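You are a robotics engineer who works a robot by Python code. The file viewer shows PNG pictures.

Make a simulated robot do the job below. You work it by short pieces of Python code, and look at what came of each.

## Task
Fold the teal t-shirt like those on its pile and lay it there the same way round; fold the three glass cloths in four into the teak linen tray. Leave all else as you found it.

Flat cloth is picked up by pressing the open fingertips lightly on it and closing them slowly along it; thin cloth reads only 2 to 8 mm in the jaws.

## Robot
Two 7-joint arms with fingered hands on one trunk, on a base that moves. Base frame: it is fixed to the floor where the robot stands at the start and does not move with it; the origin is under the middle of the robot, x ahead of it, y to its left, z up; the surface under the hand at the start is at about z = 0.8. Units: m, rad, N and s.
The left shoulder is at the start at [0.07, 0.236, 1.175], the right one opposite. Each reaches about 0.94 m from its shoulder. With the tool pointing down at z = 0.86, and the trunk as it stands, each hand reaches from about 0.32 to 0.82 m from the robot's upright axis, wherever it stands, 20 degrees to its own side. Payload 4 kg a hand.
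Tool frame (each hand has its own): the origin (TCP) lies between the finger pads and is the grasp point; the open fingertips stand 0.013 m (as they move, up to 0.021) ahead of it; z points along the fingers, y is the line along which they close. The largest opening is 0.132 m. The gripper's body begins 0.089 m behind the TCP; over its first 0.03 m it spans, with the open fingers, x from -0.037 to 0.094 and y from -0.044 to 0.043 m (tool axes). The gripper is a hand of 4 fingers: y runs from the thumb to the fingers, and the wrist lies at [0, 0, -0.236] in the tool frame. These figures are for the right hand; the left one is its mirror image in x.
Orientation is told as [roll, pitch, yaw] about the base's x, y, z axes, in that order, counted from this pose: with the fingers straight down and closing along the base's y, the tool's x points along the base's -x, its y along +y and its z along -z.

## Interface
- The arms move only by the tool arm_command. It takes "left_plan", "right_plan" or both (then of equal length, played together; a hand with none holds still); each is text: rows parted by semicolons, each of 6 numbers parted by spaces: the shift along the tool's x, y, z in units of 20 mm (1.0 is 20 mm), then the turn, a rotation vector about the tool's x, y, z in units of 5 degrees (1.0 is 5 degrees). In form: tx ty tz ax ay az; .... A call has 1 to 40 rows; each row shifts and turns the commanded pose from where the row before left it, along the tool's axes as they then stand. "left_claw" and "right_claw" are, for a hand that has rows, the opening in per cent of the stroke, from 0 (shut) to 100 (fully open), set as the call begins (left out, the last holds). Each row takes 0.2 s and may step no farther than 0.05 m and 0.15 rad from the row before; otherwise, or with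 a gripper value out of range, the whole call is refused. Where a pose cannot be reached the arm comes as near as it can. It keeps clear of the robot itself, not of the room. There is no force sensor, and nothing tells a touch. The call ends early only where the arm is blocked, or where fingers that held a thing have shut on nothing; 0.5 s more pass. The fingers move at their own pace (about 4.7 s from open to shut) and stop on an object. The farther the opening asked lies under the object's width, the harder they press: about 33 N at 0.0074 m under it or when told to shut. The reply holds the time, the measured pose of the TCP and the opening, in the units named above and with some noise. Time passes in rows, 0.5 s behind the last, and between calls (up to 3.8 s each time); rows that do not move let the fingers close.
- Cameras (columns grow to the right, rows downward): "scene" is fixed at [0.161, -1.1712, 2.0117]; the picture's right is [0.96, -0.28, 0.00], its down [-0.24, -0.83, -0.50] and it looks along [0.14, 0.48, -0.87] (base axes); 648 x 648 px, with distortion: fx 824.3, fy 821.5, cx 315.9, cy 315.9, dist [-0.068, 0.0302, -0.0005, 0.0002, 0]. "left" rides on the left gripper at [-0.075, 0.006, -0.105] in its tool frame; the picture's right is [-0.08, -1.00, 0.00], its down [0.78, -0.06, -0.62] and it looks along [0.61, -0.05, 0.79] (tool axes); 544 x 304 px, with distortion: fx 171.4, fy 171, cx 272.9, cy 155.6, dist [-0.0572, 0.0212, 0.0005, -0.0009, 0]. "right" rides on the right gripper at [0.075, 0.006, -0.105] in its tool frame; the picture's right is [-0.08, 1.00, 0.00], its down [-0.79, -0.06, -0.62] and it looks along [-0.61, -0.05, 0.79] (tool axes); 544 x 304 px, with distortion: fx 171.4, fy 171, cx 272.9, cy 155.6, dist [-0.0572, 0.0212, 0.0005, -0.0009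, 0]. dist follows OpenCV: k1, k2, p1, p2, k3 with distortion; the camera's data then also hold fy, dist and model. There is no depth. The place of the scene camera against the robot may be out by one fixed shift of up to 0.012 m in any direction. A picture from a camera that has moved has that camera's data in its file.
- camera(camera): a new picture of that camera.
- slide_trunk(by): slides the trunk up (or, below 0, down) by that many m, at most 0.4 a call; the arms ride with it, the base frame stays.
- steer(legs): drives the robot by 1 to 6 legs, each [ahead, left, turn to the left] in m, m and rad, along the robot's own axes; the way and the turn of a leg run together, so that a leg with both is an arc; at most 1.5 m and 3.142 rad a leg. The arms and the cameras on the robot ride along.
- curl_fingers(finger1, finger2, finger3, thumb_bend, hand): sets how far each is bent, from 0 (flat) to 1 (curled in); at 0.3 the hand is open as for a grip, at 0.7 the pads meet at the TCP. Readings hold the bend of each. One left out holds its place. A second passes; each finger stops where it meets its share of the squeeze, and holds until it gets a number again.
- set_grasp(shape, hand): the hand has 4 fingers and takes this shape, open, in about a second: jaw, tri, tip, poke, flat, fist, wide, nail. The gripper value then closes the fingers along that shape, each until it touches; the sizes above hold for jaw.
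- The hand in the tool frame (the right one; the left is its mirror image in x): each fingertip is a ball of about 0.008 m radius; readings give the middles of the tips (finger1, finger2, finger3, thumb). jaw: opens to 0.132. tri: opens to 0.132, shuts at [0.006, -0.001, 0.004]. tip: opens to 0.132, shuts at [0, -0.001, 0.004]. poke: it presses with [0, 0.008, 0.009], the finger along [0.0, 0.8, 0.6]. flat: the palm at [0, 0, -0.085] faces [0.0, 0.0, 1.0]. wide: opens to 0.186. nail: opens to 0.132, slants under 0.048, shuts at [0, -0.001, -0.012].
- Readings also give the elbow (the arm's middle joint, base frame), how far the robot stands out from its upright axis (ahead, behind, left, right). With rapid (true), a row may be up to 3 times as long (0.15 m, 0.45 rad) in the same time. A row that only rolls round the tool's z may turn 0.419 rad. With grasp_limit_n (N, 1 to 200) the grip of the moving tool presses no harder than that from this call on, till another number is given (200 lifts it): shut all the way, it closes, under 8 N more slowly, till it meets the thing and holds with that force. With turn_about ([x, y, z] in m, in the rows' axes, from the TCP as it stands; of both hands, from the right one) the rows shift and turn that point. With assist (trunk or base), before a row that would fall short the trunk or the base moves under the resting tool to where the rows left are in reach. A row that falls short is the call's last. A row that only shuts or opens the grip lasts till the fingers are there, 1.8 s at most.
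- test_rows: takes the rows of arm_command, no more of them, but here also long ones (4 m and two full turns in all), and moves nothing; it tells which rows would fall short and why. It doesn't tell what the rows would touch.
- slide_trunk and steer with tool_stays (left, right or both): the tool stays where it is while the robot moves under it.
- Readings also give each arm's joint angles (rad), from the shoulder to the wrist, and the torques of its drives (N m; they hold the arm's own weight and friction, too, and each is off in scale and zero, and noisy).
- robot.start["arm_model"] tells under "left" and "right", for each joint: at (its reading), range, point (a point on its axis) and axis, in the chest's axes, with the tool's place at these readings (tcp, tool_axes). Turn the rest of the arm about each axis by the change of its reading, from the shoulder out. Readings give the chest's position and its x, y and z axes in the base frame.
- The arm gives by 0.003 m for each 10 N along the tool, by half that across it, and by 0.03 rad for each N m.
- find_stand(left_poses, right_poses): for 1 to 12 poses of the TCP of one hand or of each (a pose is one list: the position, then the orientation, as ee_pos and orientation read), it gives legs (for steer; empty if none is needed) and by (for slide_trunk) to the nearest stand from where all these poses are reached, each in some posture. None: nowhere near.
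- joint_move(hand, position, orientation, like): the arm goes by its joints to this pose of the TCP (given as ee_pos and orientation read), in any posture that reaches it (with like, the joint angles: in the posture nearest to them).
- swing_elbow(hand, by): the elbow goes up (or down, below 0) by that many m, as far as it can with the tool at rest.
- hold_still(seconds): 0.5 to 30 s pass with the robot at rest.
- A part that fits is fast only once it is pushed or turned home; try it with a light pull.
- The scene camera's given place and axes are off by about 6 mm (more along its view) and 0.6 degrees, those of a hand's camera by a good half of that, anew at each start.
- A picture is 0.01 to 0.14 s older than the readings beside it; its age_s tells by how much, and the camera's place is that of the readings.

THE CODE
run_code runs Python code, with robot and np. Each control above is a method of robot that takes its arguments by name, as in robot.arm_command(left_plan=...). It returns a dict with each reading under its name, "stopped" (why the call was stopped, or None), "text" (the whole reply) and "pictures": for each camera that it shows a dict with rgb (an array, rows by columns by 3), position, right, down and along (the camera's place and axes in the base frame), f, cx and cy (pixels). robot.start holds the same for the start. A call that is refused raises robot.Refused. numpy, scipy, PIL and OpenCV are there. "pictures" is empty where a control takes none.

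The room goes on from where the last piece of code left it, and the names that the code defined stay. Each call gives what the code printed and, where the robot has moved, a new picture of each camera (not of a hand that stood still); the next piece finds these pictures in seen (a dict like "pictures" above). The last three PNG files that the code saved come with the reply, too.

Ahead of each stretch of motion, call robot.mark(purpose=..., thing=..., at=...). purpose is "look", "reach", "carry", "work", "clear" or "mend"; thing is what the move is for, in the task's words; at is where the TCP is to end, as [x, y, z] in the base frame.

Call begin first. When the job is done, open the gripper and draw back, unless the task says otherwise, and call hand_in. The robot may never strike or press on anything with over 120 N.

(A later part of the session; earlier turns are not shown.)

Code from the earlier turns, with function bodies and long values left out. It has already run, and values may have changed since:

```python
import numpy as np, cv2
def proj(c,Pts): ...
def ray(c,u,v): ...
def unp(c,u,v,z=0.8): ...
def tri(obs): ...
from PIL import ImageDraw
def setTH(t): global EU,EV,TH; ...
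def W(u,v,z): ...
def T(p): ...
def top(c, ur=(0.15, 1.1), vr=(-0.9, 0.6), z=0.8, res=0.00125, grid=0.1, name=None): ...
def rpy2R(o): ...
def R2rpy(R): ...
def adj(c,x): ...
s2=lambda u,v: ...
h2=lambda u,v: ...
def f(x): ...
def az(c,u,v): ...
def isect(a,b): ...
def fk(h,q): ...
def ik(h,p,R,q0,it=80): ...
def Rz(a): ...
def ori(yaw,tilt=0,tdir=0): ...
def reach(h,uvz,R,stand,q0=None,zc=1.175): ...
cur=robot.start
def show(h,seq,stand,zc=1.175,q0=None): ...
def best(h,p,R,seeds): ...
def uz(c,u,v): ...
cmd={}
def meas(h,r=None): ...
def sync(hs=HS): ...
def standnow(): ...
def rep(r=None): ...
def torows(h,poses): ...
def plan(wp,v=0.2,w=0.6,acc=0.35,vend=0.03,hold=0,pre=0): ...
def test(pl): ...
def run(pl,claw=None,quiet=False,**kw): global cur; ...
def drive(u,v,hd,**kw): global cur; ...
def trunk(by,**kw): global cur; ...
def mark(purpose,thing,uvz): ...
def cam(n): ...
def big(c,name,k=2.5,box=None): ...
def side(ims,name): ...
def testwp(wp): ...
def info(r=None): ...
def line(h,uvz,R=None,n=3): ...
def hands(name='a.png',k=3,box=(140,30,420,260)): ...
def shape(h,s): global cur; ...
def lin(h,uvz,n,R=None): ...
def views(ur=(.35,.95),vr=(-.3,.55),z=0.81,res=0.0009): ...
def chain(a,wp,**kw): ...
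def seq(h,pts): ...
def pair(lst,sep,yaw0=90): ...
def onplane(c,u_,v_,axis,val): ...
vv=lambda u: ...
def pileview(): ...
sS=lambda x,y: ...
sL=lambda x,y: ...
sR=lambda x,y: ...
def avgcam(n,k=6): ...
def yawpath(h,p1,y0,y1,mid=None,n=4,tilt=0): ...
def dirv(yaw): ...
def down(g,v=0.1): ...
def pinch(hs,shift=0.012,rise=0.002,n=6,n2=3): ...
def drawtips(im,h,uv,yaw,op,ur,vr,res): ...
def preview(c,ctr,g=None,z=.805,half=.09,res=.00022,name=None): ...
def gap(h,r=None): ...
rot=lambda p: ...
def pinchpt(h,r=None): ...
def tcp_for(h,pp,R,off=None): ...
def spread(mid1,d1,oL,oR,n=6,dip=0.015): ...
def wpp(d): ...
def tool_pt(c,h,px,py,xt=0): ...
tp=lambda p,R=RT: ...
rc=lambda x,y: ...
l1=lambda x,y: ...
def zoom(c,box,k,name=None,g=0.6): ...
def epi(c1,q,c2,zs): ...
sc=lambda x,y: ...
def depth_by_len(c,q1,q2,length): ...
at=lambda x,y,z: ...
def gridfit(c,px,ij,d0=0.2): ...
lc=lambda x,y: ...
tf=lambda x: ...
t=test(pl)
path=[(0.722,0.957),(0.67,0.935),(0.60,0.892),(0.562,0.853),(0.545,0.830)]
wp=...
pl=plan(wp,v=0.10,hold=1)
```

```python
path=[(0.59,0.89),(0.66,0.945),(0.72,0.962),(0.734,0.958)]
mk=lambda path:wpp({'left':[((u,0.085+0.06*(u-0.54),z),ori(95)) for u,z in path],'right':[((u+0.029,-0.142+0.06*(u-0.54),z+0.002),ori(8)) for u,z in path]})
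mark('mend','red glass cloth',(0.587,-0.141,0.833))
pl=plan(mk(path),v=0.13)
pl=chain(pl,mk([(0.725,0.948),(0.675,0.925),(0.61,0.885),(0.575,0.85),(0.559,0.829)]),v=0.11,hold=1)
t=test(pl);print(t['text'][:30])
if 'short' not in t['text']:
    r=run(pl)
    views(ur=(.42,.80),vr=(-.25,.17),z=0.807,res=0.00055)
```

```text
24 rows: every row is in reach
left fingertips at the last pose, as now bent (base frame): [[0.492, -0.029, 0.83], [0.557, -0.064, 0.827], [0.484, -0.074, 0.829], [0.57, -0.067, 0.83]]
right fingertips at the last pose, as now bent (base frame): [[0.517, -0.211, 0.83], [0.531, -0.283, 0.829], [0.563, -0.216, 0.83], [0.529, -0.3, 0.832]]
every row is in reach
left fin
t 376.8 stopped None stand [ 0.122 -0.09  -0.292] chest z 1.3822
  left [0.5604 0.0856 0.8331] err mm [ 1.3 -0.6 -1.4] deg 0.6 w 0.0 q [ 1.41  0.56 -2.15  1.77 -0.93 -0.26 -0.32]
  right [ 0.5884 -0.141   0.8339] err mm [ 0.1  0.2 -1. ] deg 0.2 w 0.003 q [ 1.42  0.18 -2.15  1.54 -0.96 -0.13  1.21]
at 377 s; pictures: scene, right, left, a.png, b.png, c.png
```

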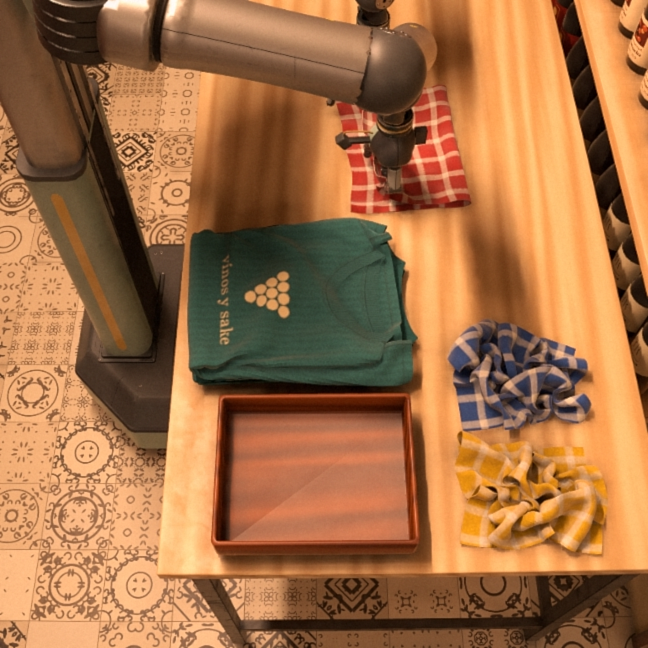

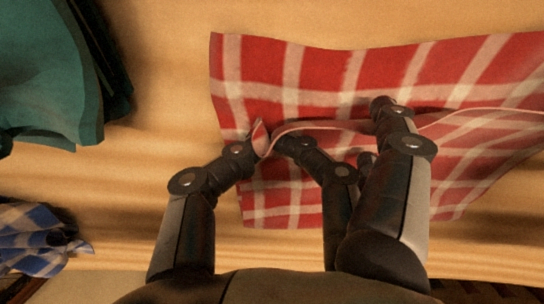

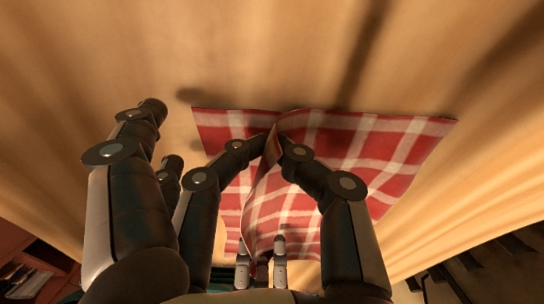

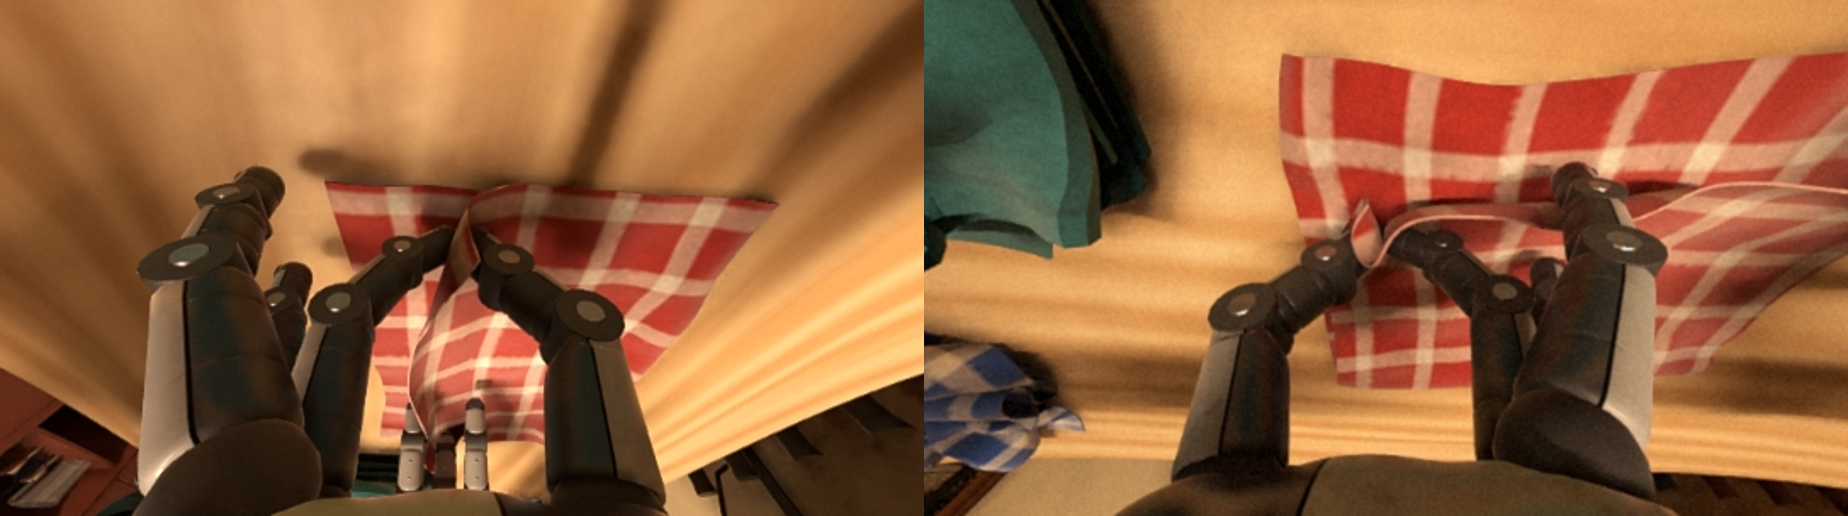

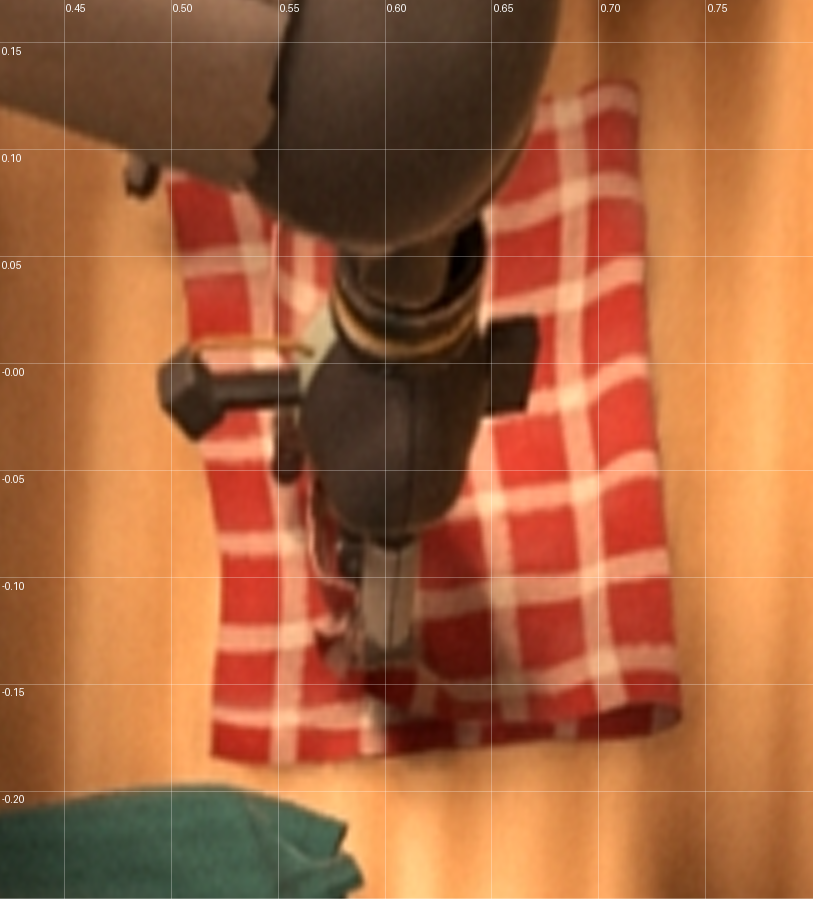

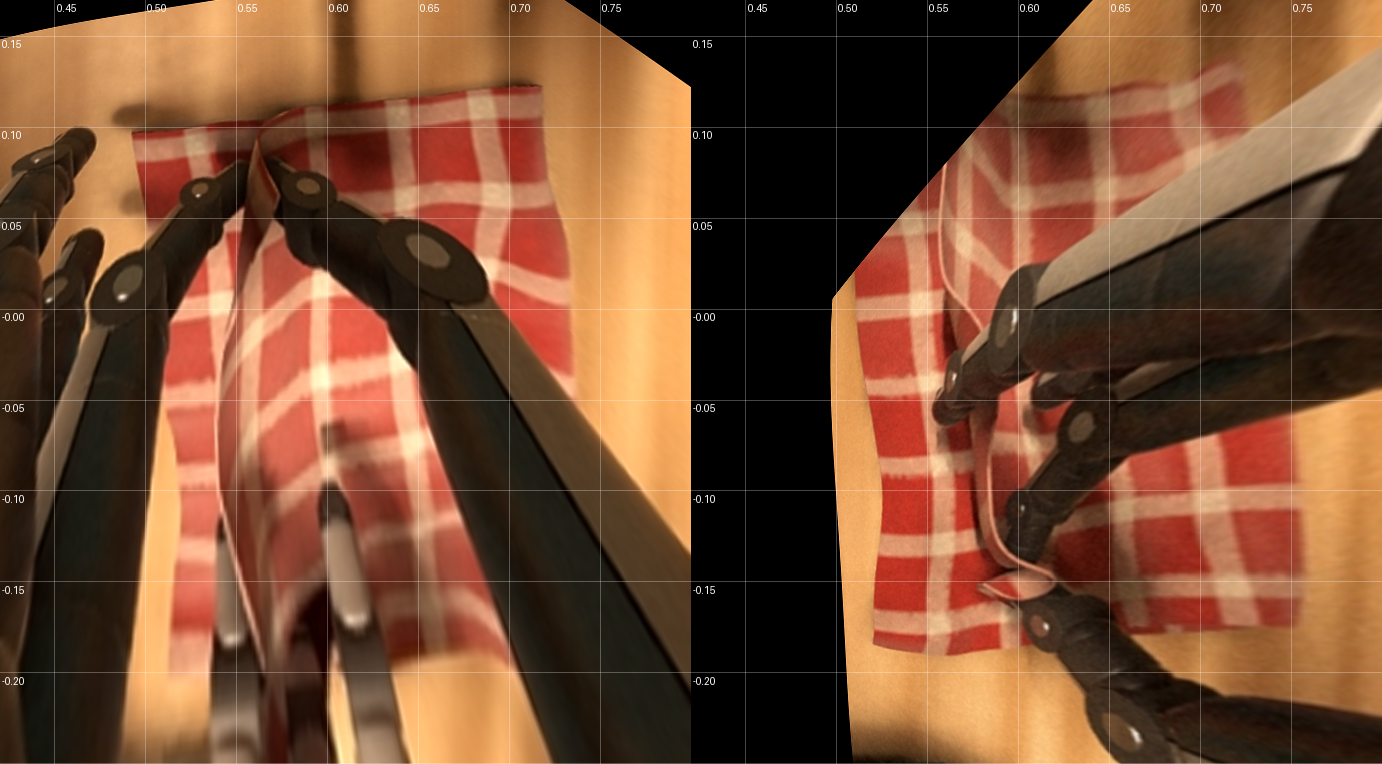

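```python
pL=T(cmd['left'][0]);pR=T(cmd['right'][0])
mark('clear','red glass cloth',tuple(pL+[-0.04,0,0.1]))
wp={'left':[(tuple(pL+[-0.018,0,0.006]),ori(95)),(tuple(pL+[-0.035,0,0.035]),ori(95)),(tuple(pL+[-0.03,0.01,0.11]),ori(95))],
    'right':[(tuple(pR+[-0.006,-0.006,0.008]),ori(8)),(tuple(pR+[-0.015,-0.012,0.035]),ori(8)),(tuple(pR+[-0.03,-0.01,0.11]),ori(8))]}
pl=plan(wp,v=0.08,pre=4)
r=run(pl,claw={'left':0.028,'right':0.04})
views(ur=(.42,.80),vr=(-.25,.17),z=0.807,res=0.00055)
```

```text
t 380.5 stopped None stand [ 0.122 -0.09  -0.292] chest z 1.3821
  left [0.53   0.0971 0.9436] err mm [ 0.9  0.9 -0.9] deg 0.6 w 0.03 q [ 1.62  0.7  -2.09  2.11 -1.12 -0.21 -0.14]
  right [ 0.5581 -0.1504  0.9438] err mm [-0.2  0.8 -1. ] deg 0.3 w 0.0385 q [ 1.62  0.3  -2.04  1.88 -1.12 -0.1   1.41]
at 381 s; pictures: scene, right, left, a.png, b.png, c.png
```

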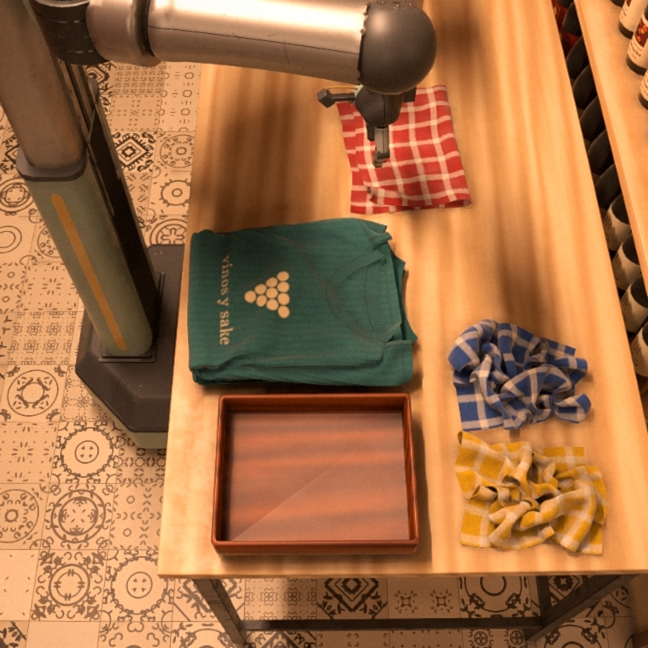

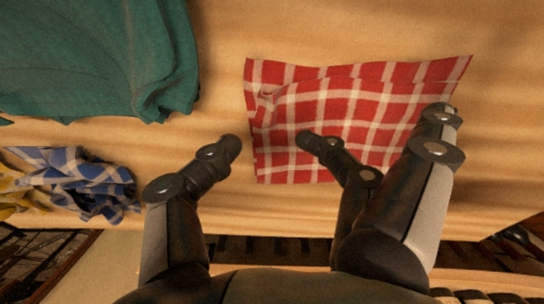

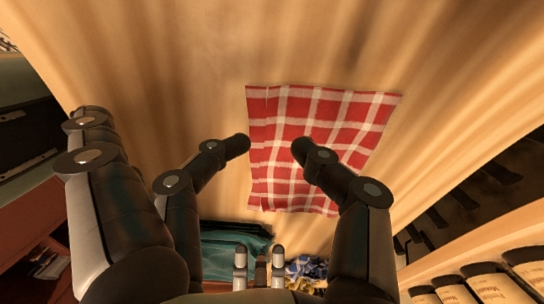

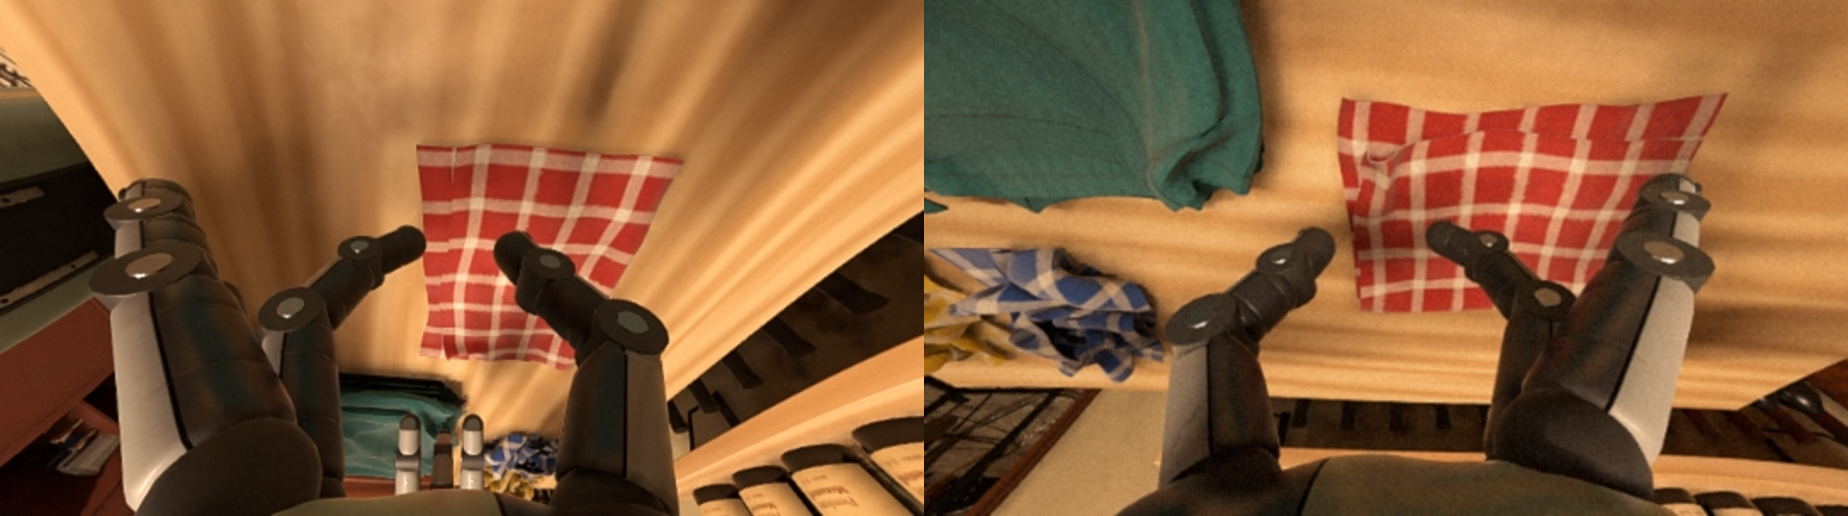

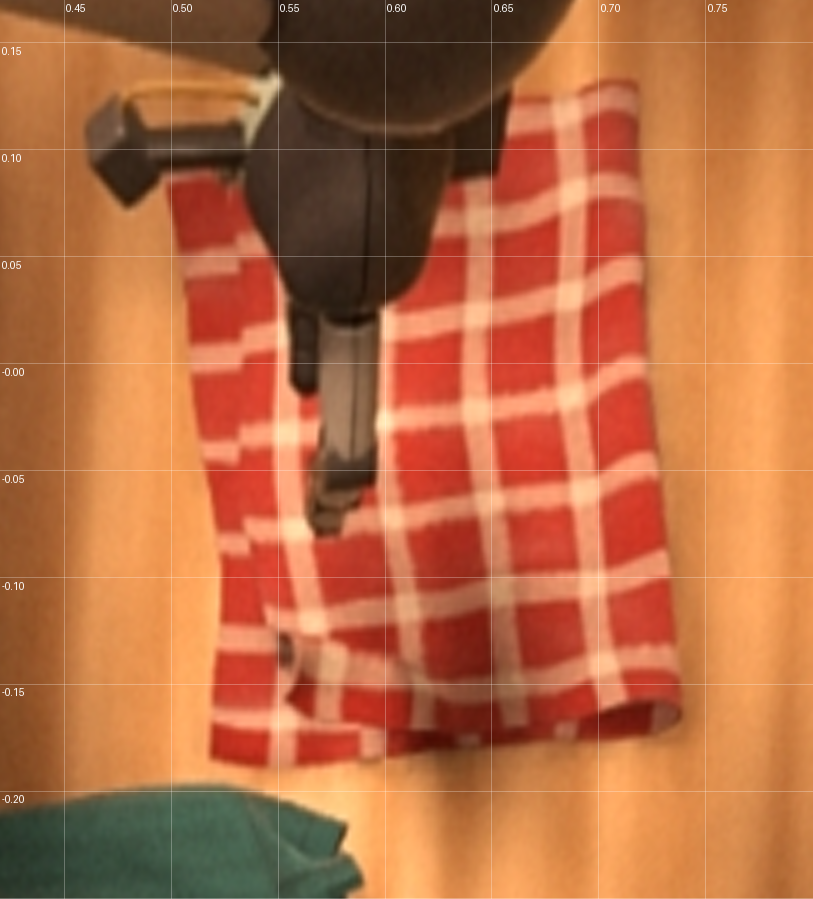

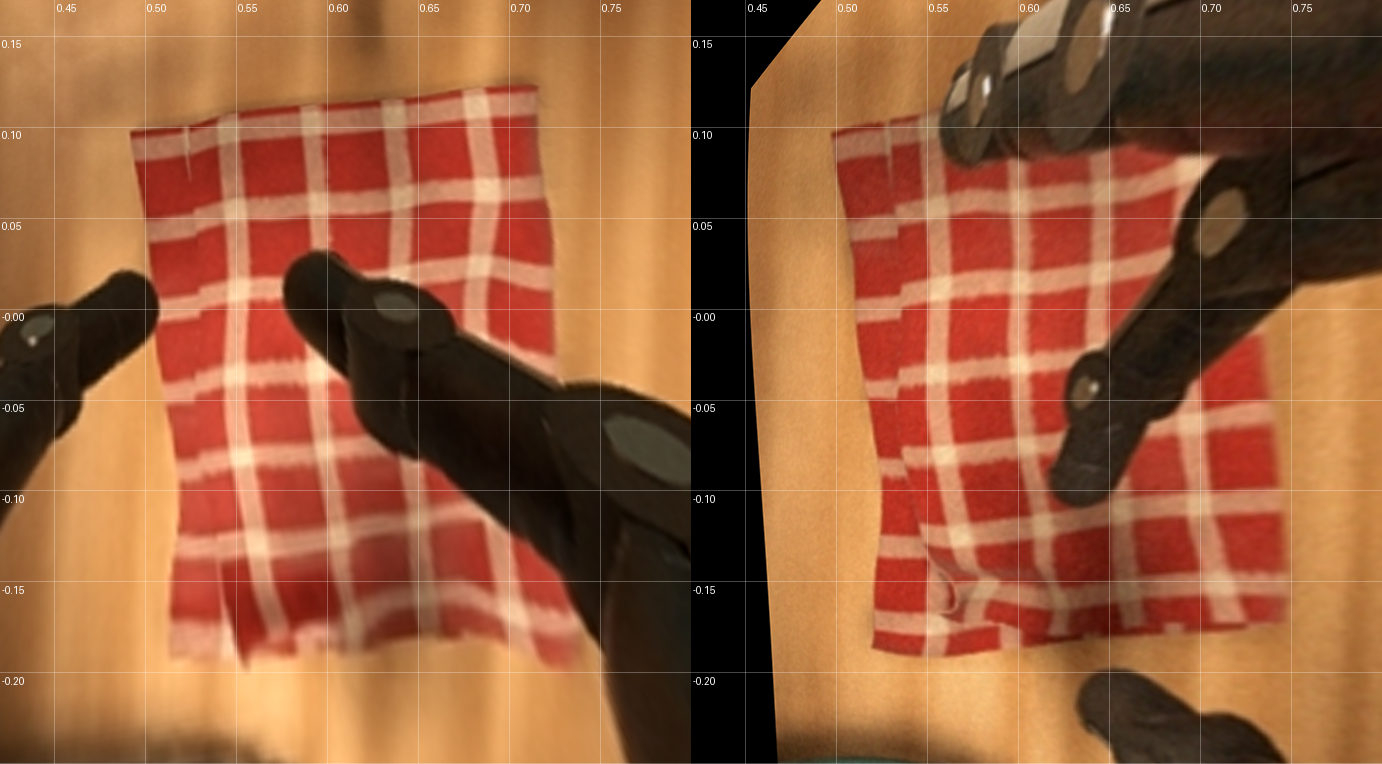

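```python
mark('reach','red glass cloth',(0.524,-0.044,0.818))
Rn=ori(8,2,98);Rf=ori(5,2,95)
wp={'left':[((0.63,0.07,0.94),ori(55)),((0.70,0.0,0.905),ori(15)),((0.708,-0.027,0.86),Rf)],
    'right':[((0.545,-0.135,0.935),ori(8)),((0.527,-0.075,0.89),ori(8)),((0.525,-0.044,0.845),Rn)]}
pl=plan(wp,v=0.14,w=0.7)
t=test(pl);print(t['text'][:30])
if 'short' not in t['text']:
    r=run(pl,claw={'left':0.046,'right':0.046})
    L=avgcam('left',4);Rr=avgcam('right',4)
    a=preview(Rr,(0.55,-0.044),((0.525,-0.044),8,0.046),z=0.808,half=.075,res=.00022);b=preview(L,(0.68,-0.027),((0.708,-0.027),5,0.046),z=0.815,half=.075,res=.00022)
    side([a,b],'a.png');side([zoom(Rr,(170,50,390,230),3.5,g=.8),zoom(L,(170,50,390,230),3.5,g=.8)],'b.png')
```

```text
14 rows: every row is in reach
left fingertips at the last pose, as now bent (base frame): [[0.718, -0.118, 0.876], [0.681, -0.192, 0.856], [0.673, -0.109, 0.876], [0.673, -0.238, 0.857]]
right fingertips at the last pose, as now bent (base frame): [[0.485, -0.077, 0.859], [0.499, -0.153, 0.84], [0.531, -0.083, 0.859], [0.491, -0.211, 0.839]]
every row is in reach
left fin
t 384.4 stopped None stand [ 0.122 -0.09  -0.292] chest z 1.3815
  left [ 0.7096 -0.027   0.8602] err mm [ 1.6 -0.   0.2] deg 0.4 w 0.046 q [ 1.48  0.05 -2.23  1.1  -0.96  0.18 -1.91]
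  right [ 0.5248 -0.043   0.844 ] err mm [-0.2  1.  -1. ] deg 0.4 w 0.044 q [ 1.38 -0.01 -2.09  1.57 -1.02 -0.18  1.43]
at 384 s; pictures: scene, right, left, a.png, b.png
```

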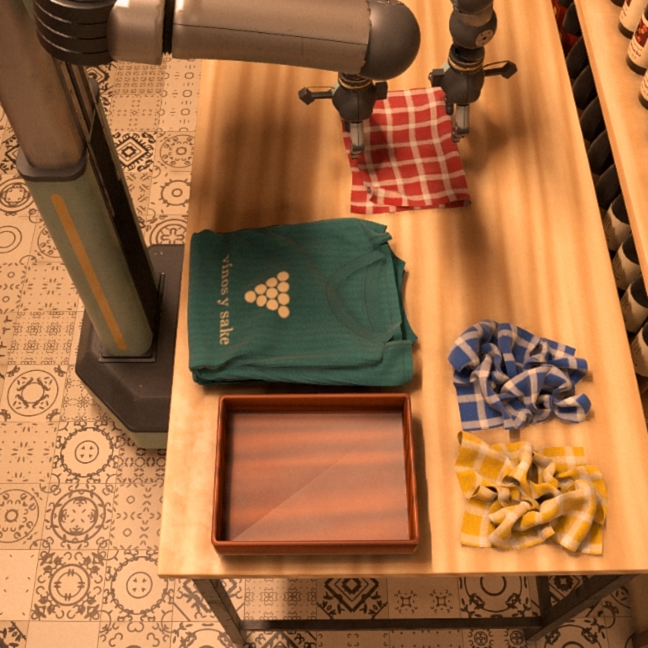

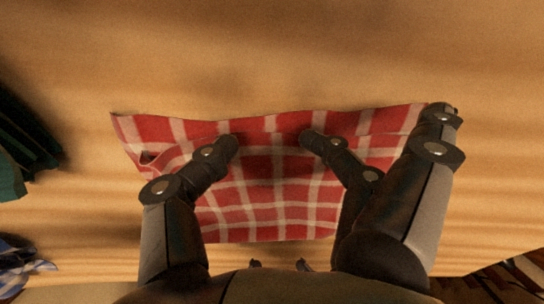

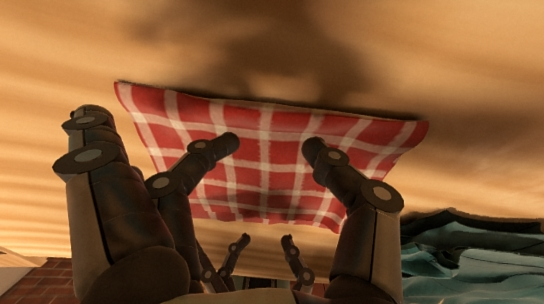

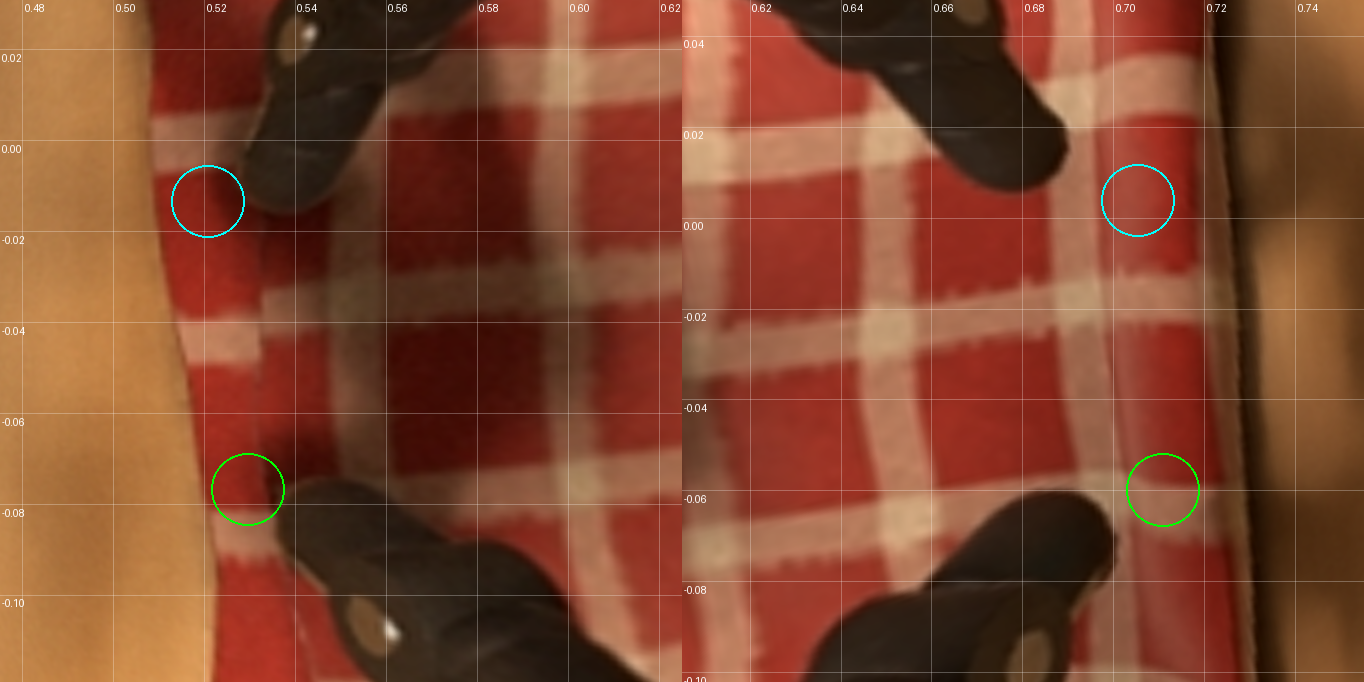

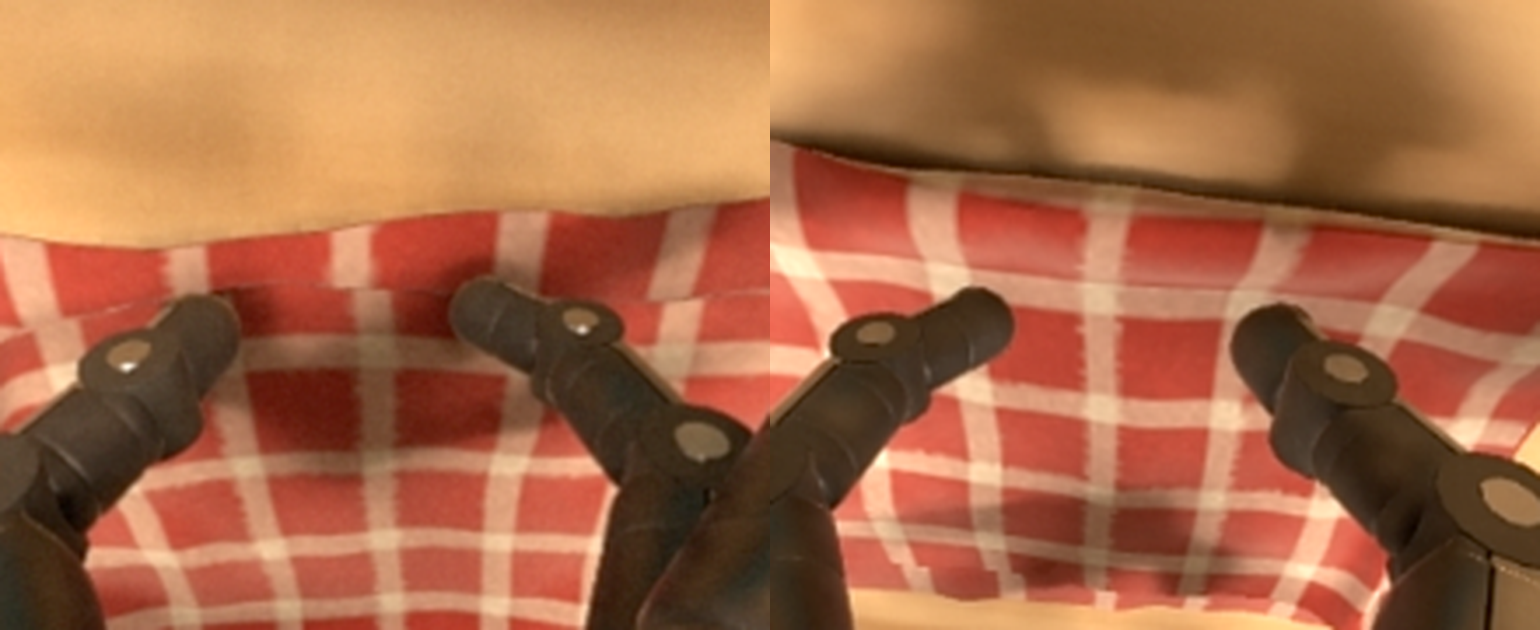

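```python
r=down({'right':(0.5222,-0.048,0.8165,Rn),'left':(0.708,-0.024,0.8145,Rf)},v=0.06)
a1=zoom(cam('right'),(180,70,380,210),3.5,g=.8);b1=zoom(cam('left'),(180,70,380,210),3.5,g=.8)
side([a1,b1],'a.png')
```

```text
t 385.9 stopped None stand [ 0.122 -0.09  -0.292] chest z 1.3808
  left [ 0.7093 -0.0249  0.8167] err mm [ 1.3 -0.9  2.2] deg 0.4 w 0.046 q [ 1.37  0.02 -2.21  0.94 -0.95  0.16 -2.  ]
  right [ 0.5224 -0.0475  0.8185] err mm [0.2 0.5 2. ] deg 0.6 w 0.0447 q [ 1.34 -0.02 -2.12  1.51 -0.99 -0.2   1.4 ]
at 386 s; pictures: scene, right, left, a.png
```

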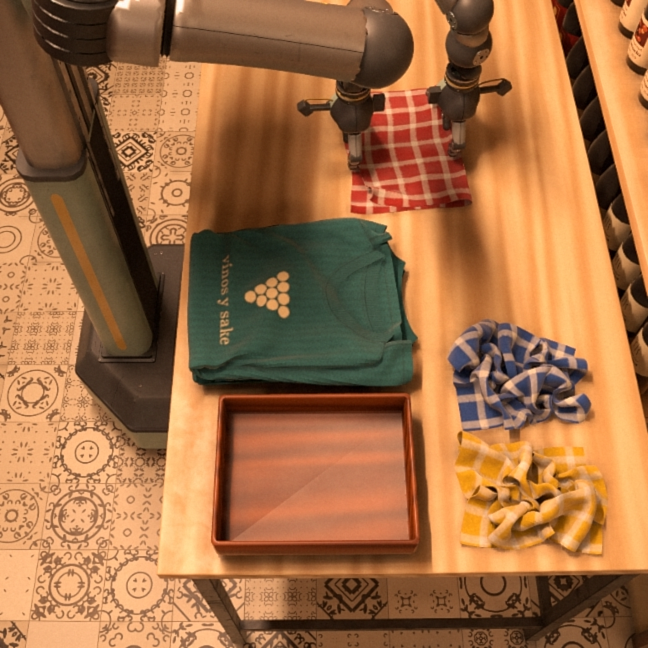

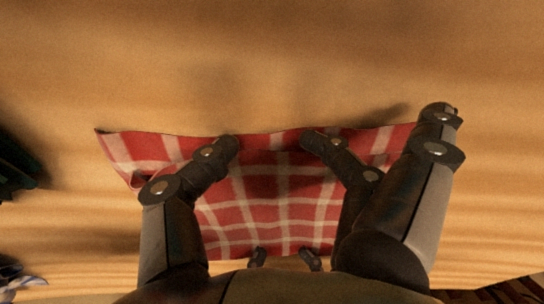

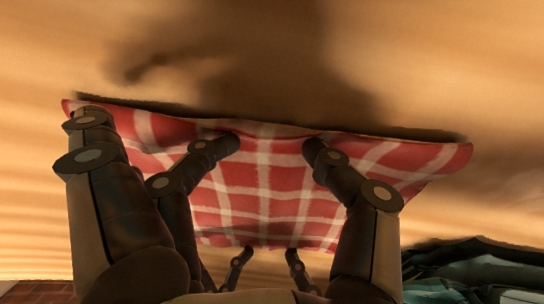

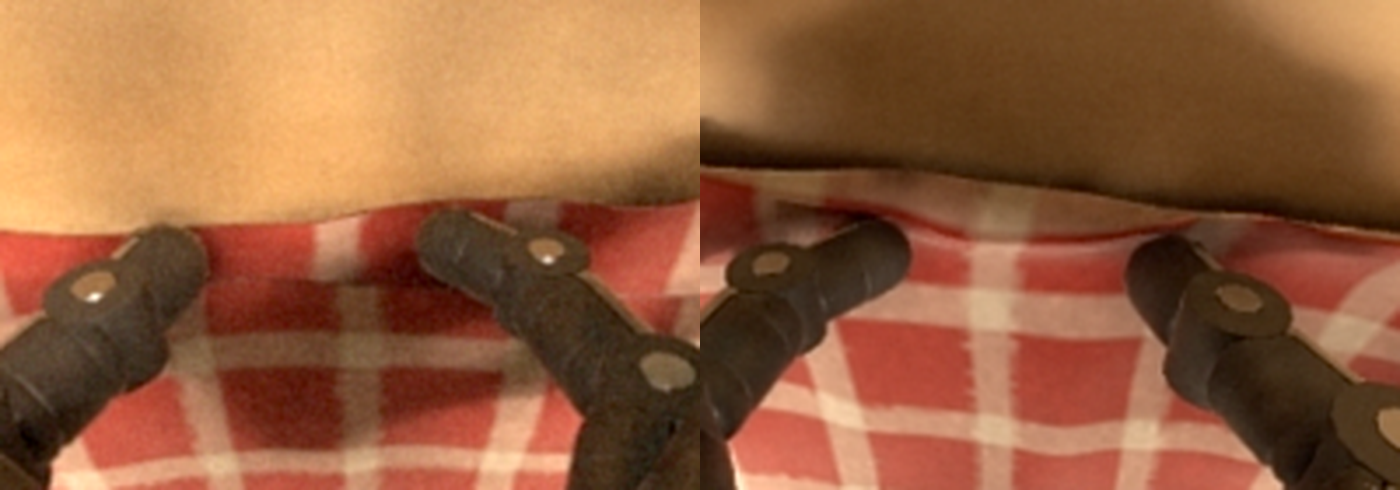

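```python
Rr=avgcam('right',6)
p,R=meas('right');tips=np.array([T(p+R@t) for t in np.array(cur['right_fingertips'])[[1,3]]]);print(tips.round(4))
zc=tips[:,2].mean()-0.008
im=top(Rr,ur=(.495,.56),vr=(-.11,.01),z=zc,res=.00013,grid=.01)
d=ImageDraw.Draw(im)
for t_ in tips:
    x=(t_[0]-.495)/.00013;y=(.01-t_[1])/.00013;d.ellipse([x-5,y-5,x+5,y+5],fill=(0,255,0))
im.save('a.png')
```

```text
[[ 0.5178 -0.0173  0.8145]
 [ 0.5264 -0.0793  0.8145]]
at 386 s; pictures: a.png
```

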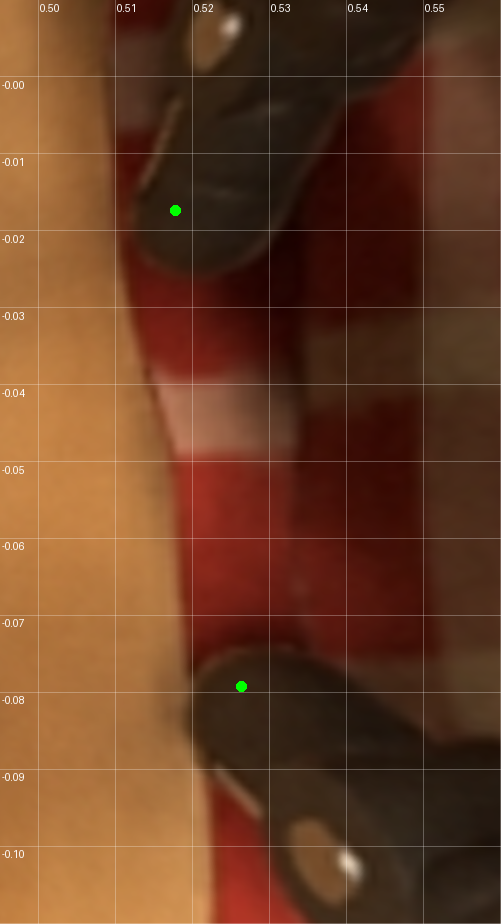

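```python
mark('work','red glass cloth',(0.5222,-0.048,0.817))
r=run({'right':seq('right',[((0.5226,-0.048,0.817),5)]),'left':seq('left',[((0.708,-0.024,0.815),5)])},claw={'right':0.018,'left':0.018},grasp_limit_n=12)
print(cur['right_bend'],gap('right'),cur['left_bend'],gap('left'))
a1=zoom(avgcam('right',3),(190,80,360,210),4.5,g=.7);b1=zoom(avgcam('left',3),(190,80,360,210),4.5,g=.7)
side([a1,b1],'a.png')
```

```text
t 388.0 stopped None stand [ 0.122 -0.09  -0.292] chest z 1.3805
  left [ 0.7102 -0.0241  0.8157] err mm [ 2.2 -0.1  0.7] deg 0.3 w 0.0105 q [ 1.37  0.02 -2.21  0.94 -0.95  0.16 -2.  ]
  right [ 0.5227 -0.0473  0.8173] err mm [0.1 0.7 0.3] deg 0.5 w 0.01 q [ 1.34 -0.02 -2.12  1.51 -0.98 -0.2   1.39]
[0.12, 0.7, 0.09, 0.67] 0.022465306585933785 [0.14, 0.69, 0.15, 0.67] 0.02353784187218531
at 388 s; pictures: scene, right, left, a.png
```

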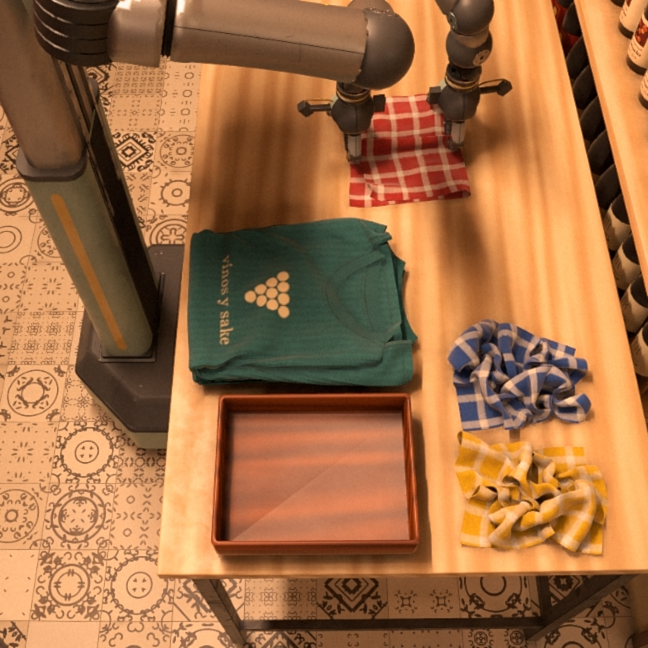

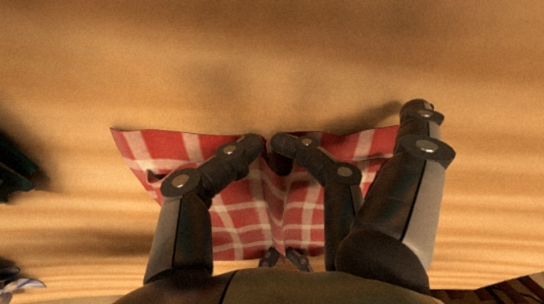

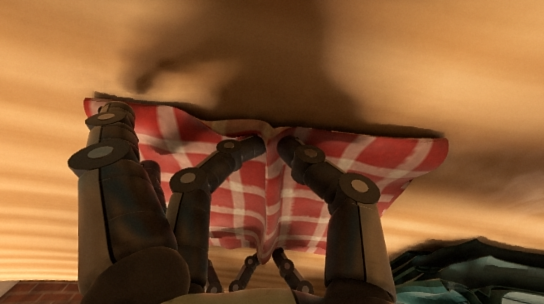

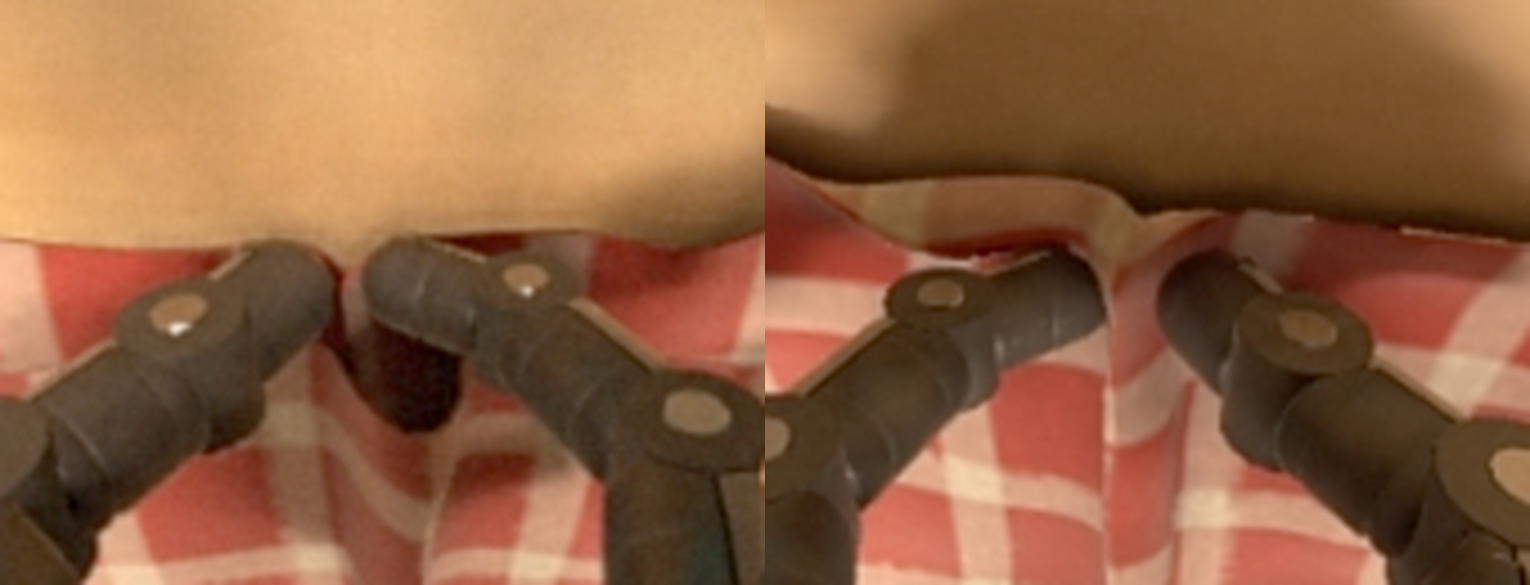

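```python
Rr=avgcam('right',12);L=avgcam('left',8)
zoom(Rr,(225,115,325,195),11,'r.png',g=.45)
zoom(L,(235,225,320,285),11,'l.png',g=.6)
top(Rr,ur=(.48,.60),vr=(-.2,.11),z=.8065,res=.0003,grid=.02,name='t.png')
print(np.array(cur['right_fingertips']))
```

```text
[[ 0.0232  0.0925 -0.0039]
 [-0.0001  0.0096  0.0037]
 [-0.0231  0.094  -0.0052]
 [-0.0003 -0.0128  0.002 ]]
at 388 s; pictures: r.png, l.png, t.png
```

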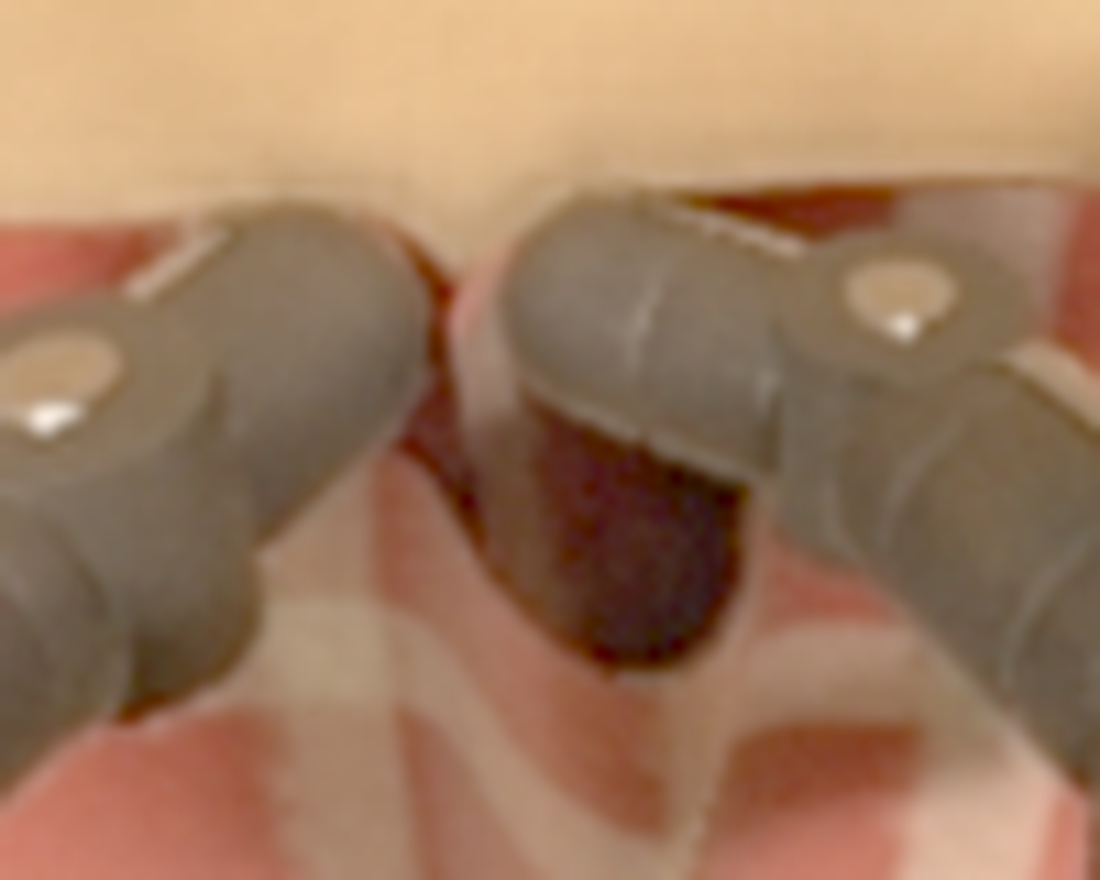

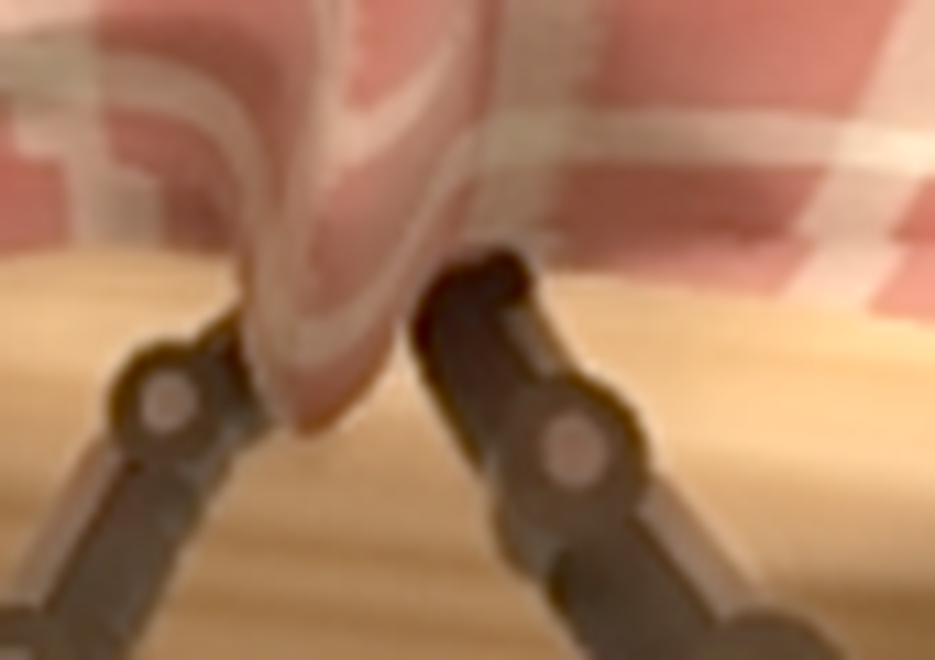

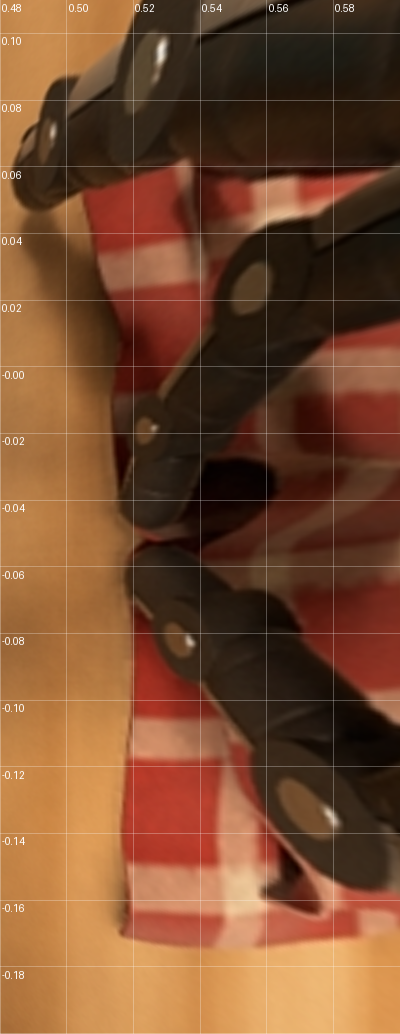

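```python
r=run({'right':seq('right',[((0.5236,-0.048,0.817),3)]),'left':[cmd['left']]*3},claw={'right':0,'left':0},grasp_limit_n=15)
print(cur['right_bend'],gap('right'),cur['left_bend'],gap('left'))
a0=zoom(avgcam('right',3),(215,100,335,200),4,g=.55)
r=run(plan({'right':[((0.526,-0.048,0.845),Rn)],'left':[((0.707,-0.024,0.843),Rf)]},v=0.05))
a1=zoom(avgcam('right',3),(215,100,335,200),4,g=.55);b1=zoom(avgcam('left',3),(215,100,335,200),4,g=.7)
side([a0,a1,b1],'a.png')
```

```text
t 389.4 stopped None stand [ 0.122 -0.09  -0.292] chest z 1.3805
  left [ 0.7101 -0.0244  0.8159] err mm [ 2.1 -0.4  0.9] deg 0.4 w 0.0073 q [ 1.37  0.02 -2.21  0.94 -0.95  0.16 -2.  ]
  right [ 0.5237 -0.047   0.8169] err mm [ 0.1  1.  -0.1] deg 0.3 w 0.0075 q [ 1.34 -0.02 -2.12  1.51 -0.98 -0.2   1.39]
[0.18, 0.71, 0.18, 0.68] 0.017344739836619053 [0.17, 0.71, 0.15, 0.68] 0.01765106229097841
t 390.5 stopped None stand [ 0.122 -0.09  -0.292] chest z 1.3815
  left [ 0.709  -0.0238  0.8432] err mm [2.  0.2 0.2] deg 0.3 w 0.007 q [ 1.43  0.06 -2.18  1.04 -0.98  0.15 -1.97]
  right [ 0.5264 -0.0471  0.8448] err mm [ 0.4  0.9 -0.2] deg 0.3 w 0.0075 q [ 1.39  0.   -2.1   1.57 -1.01 -0.18  1.43]
at 391 s; pictures: scene, right, left, a.png
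```

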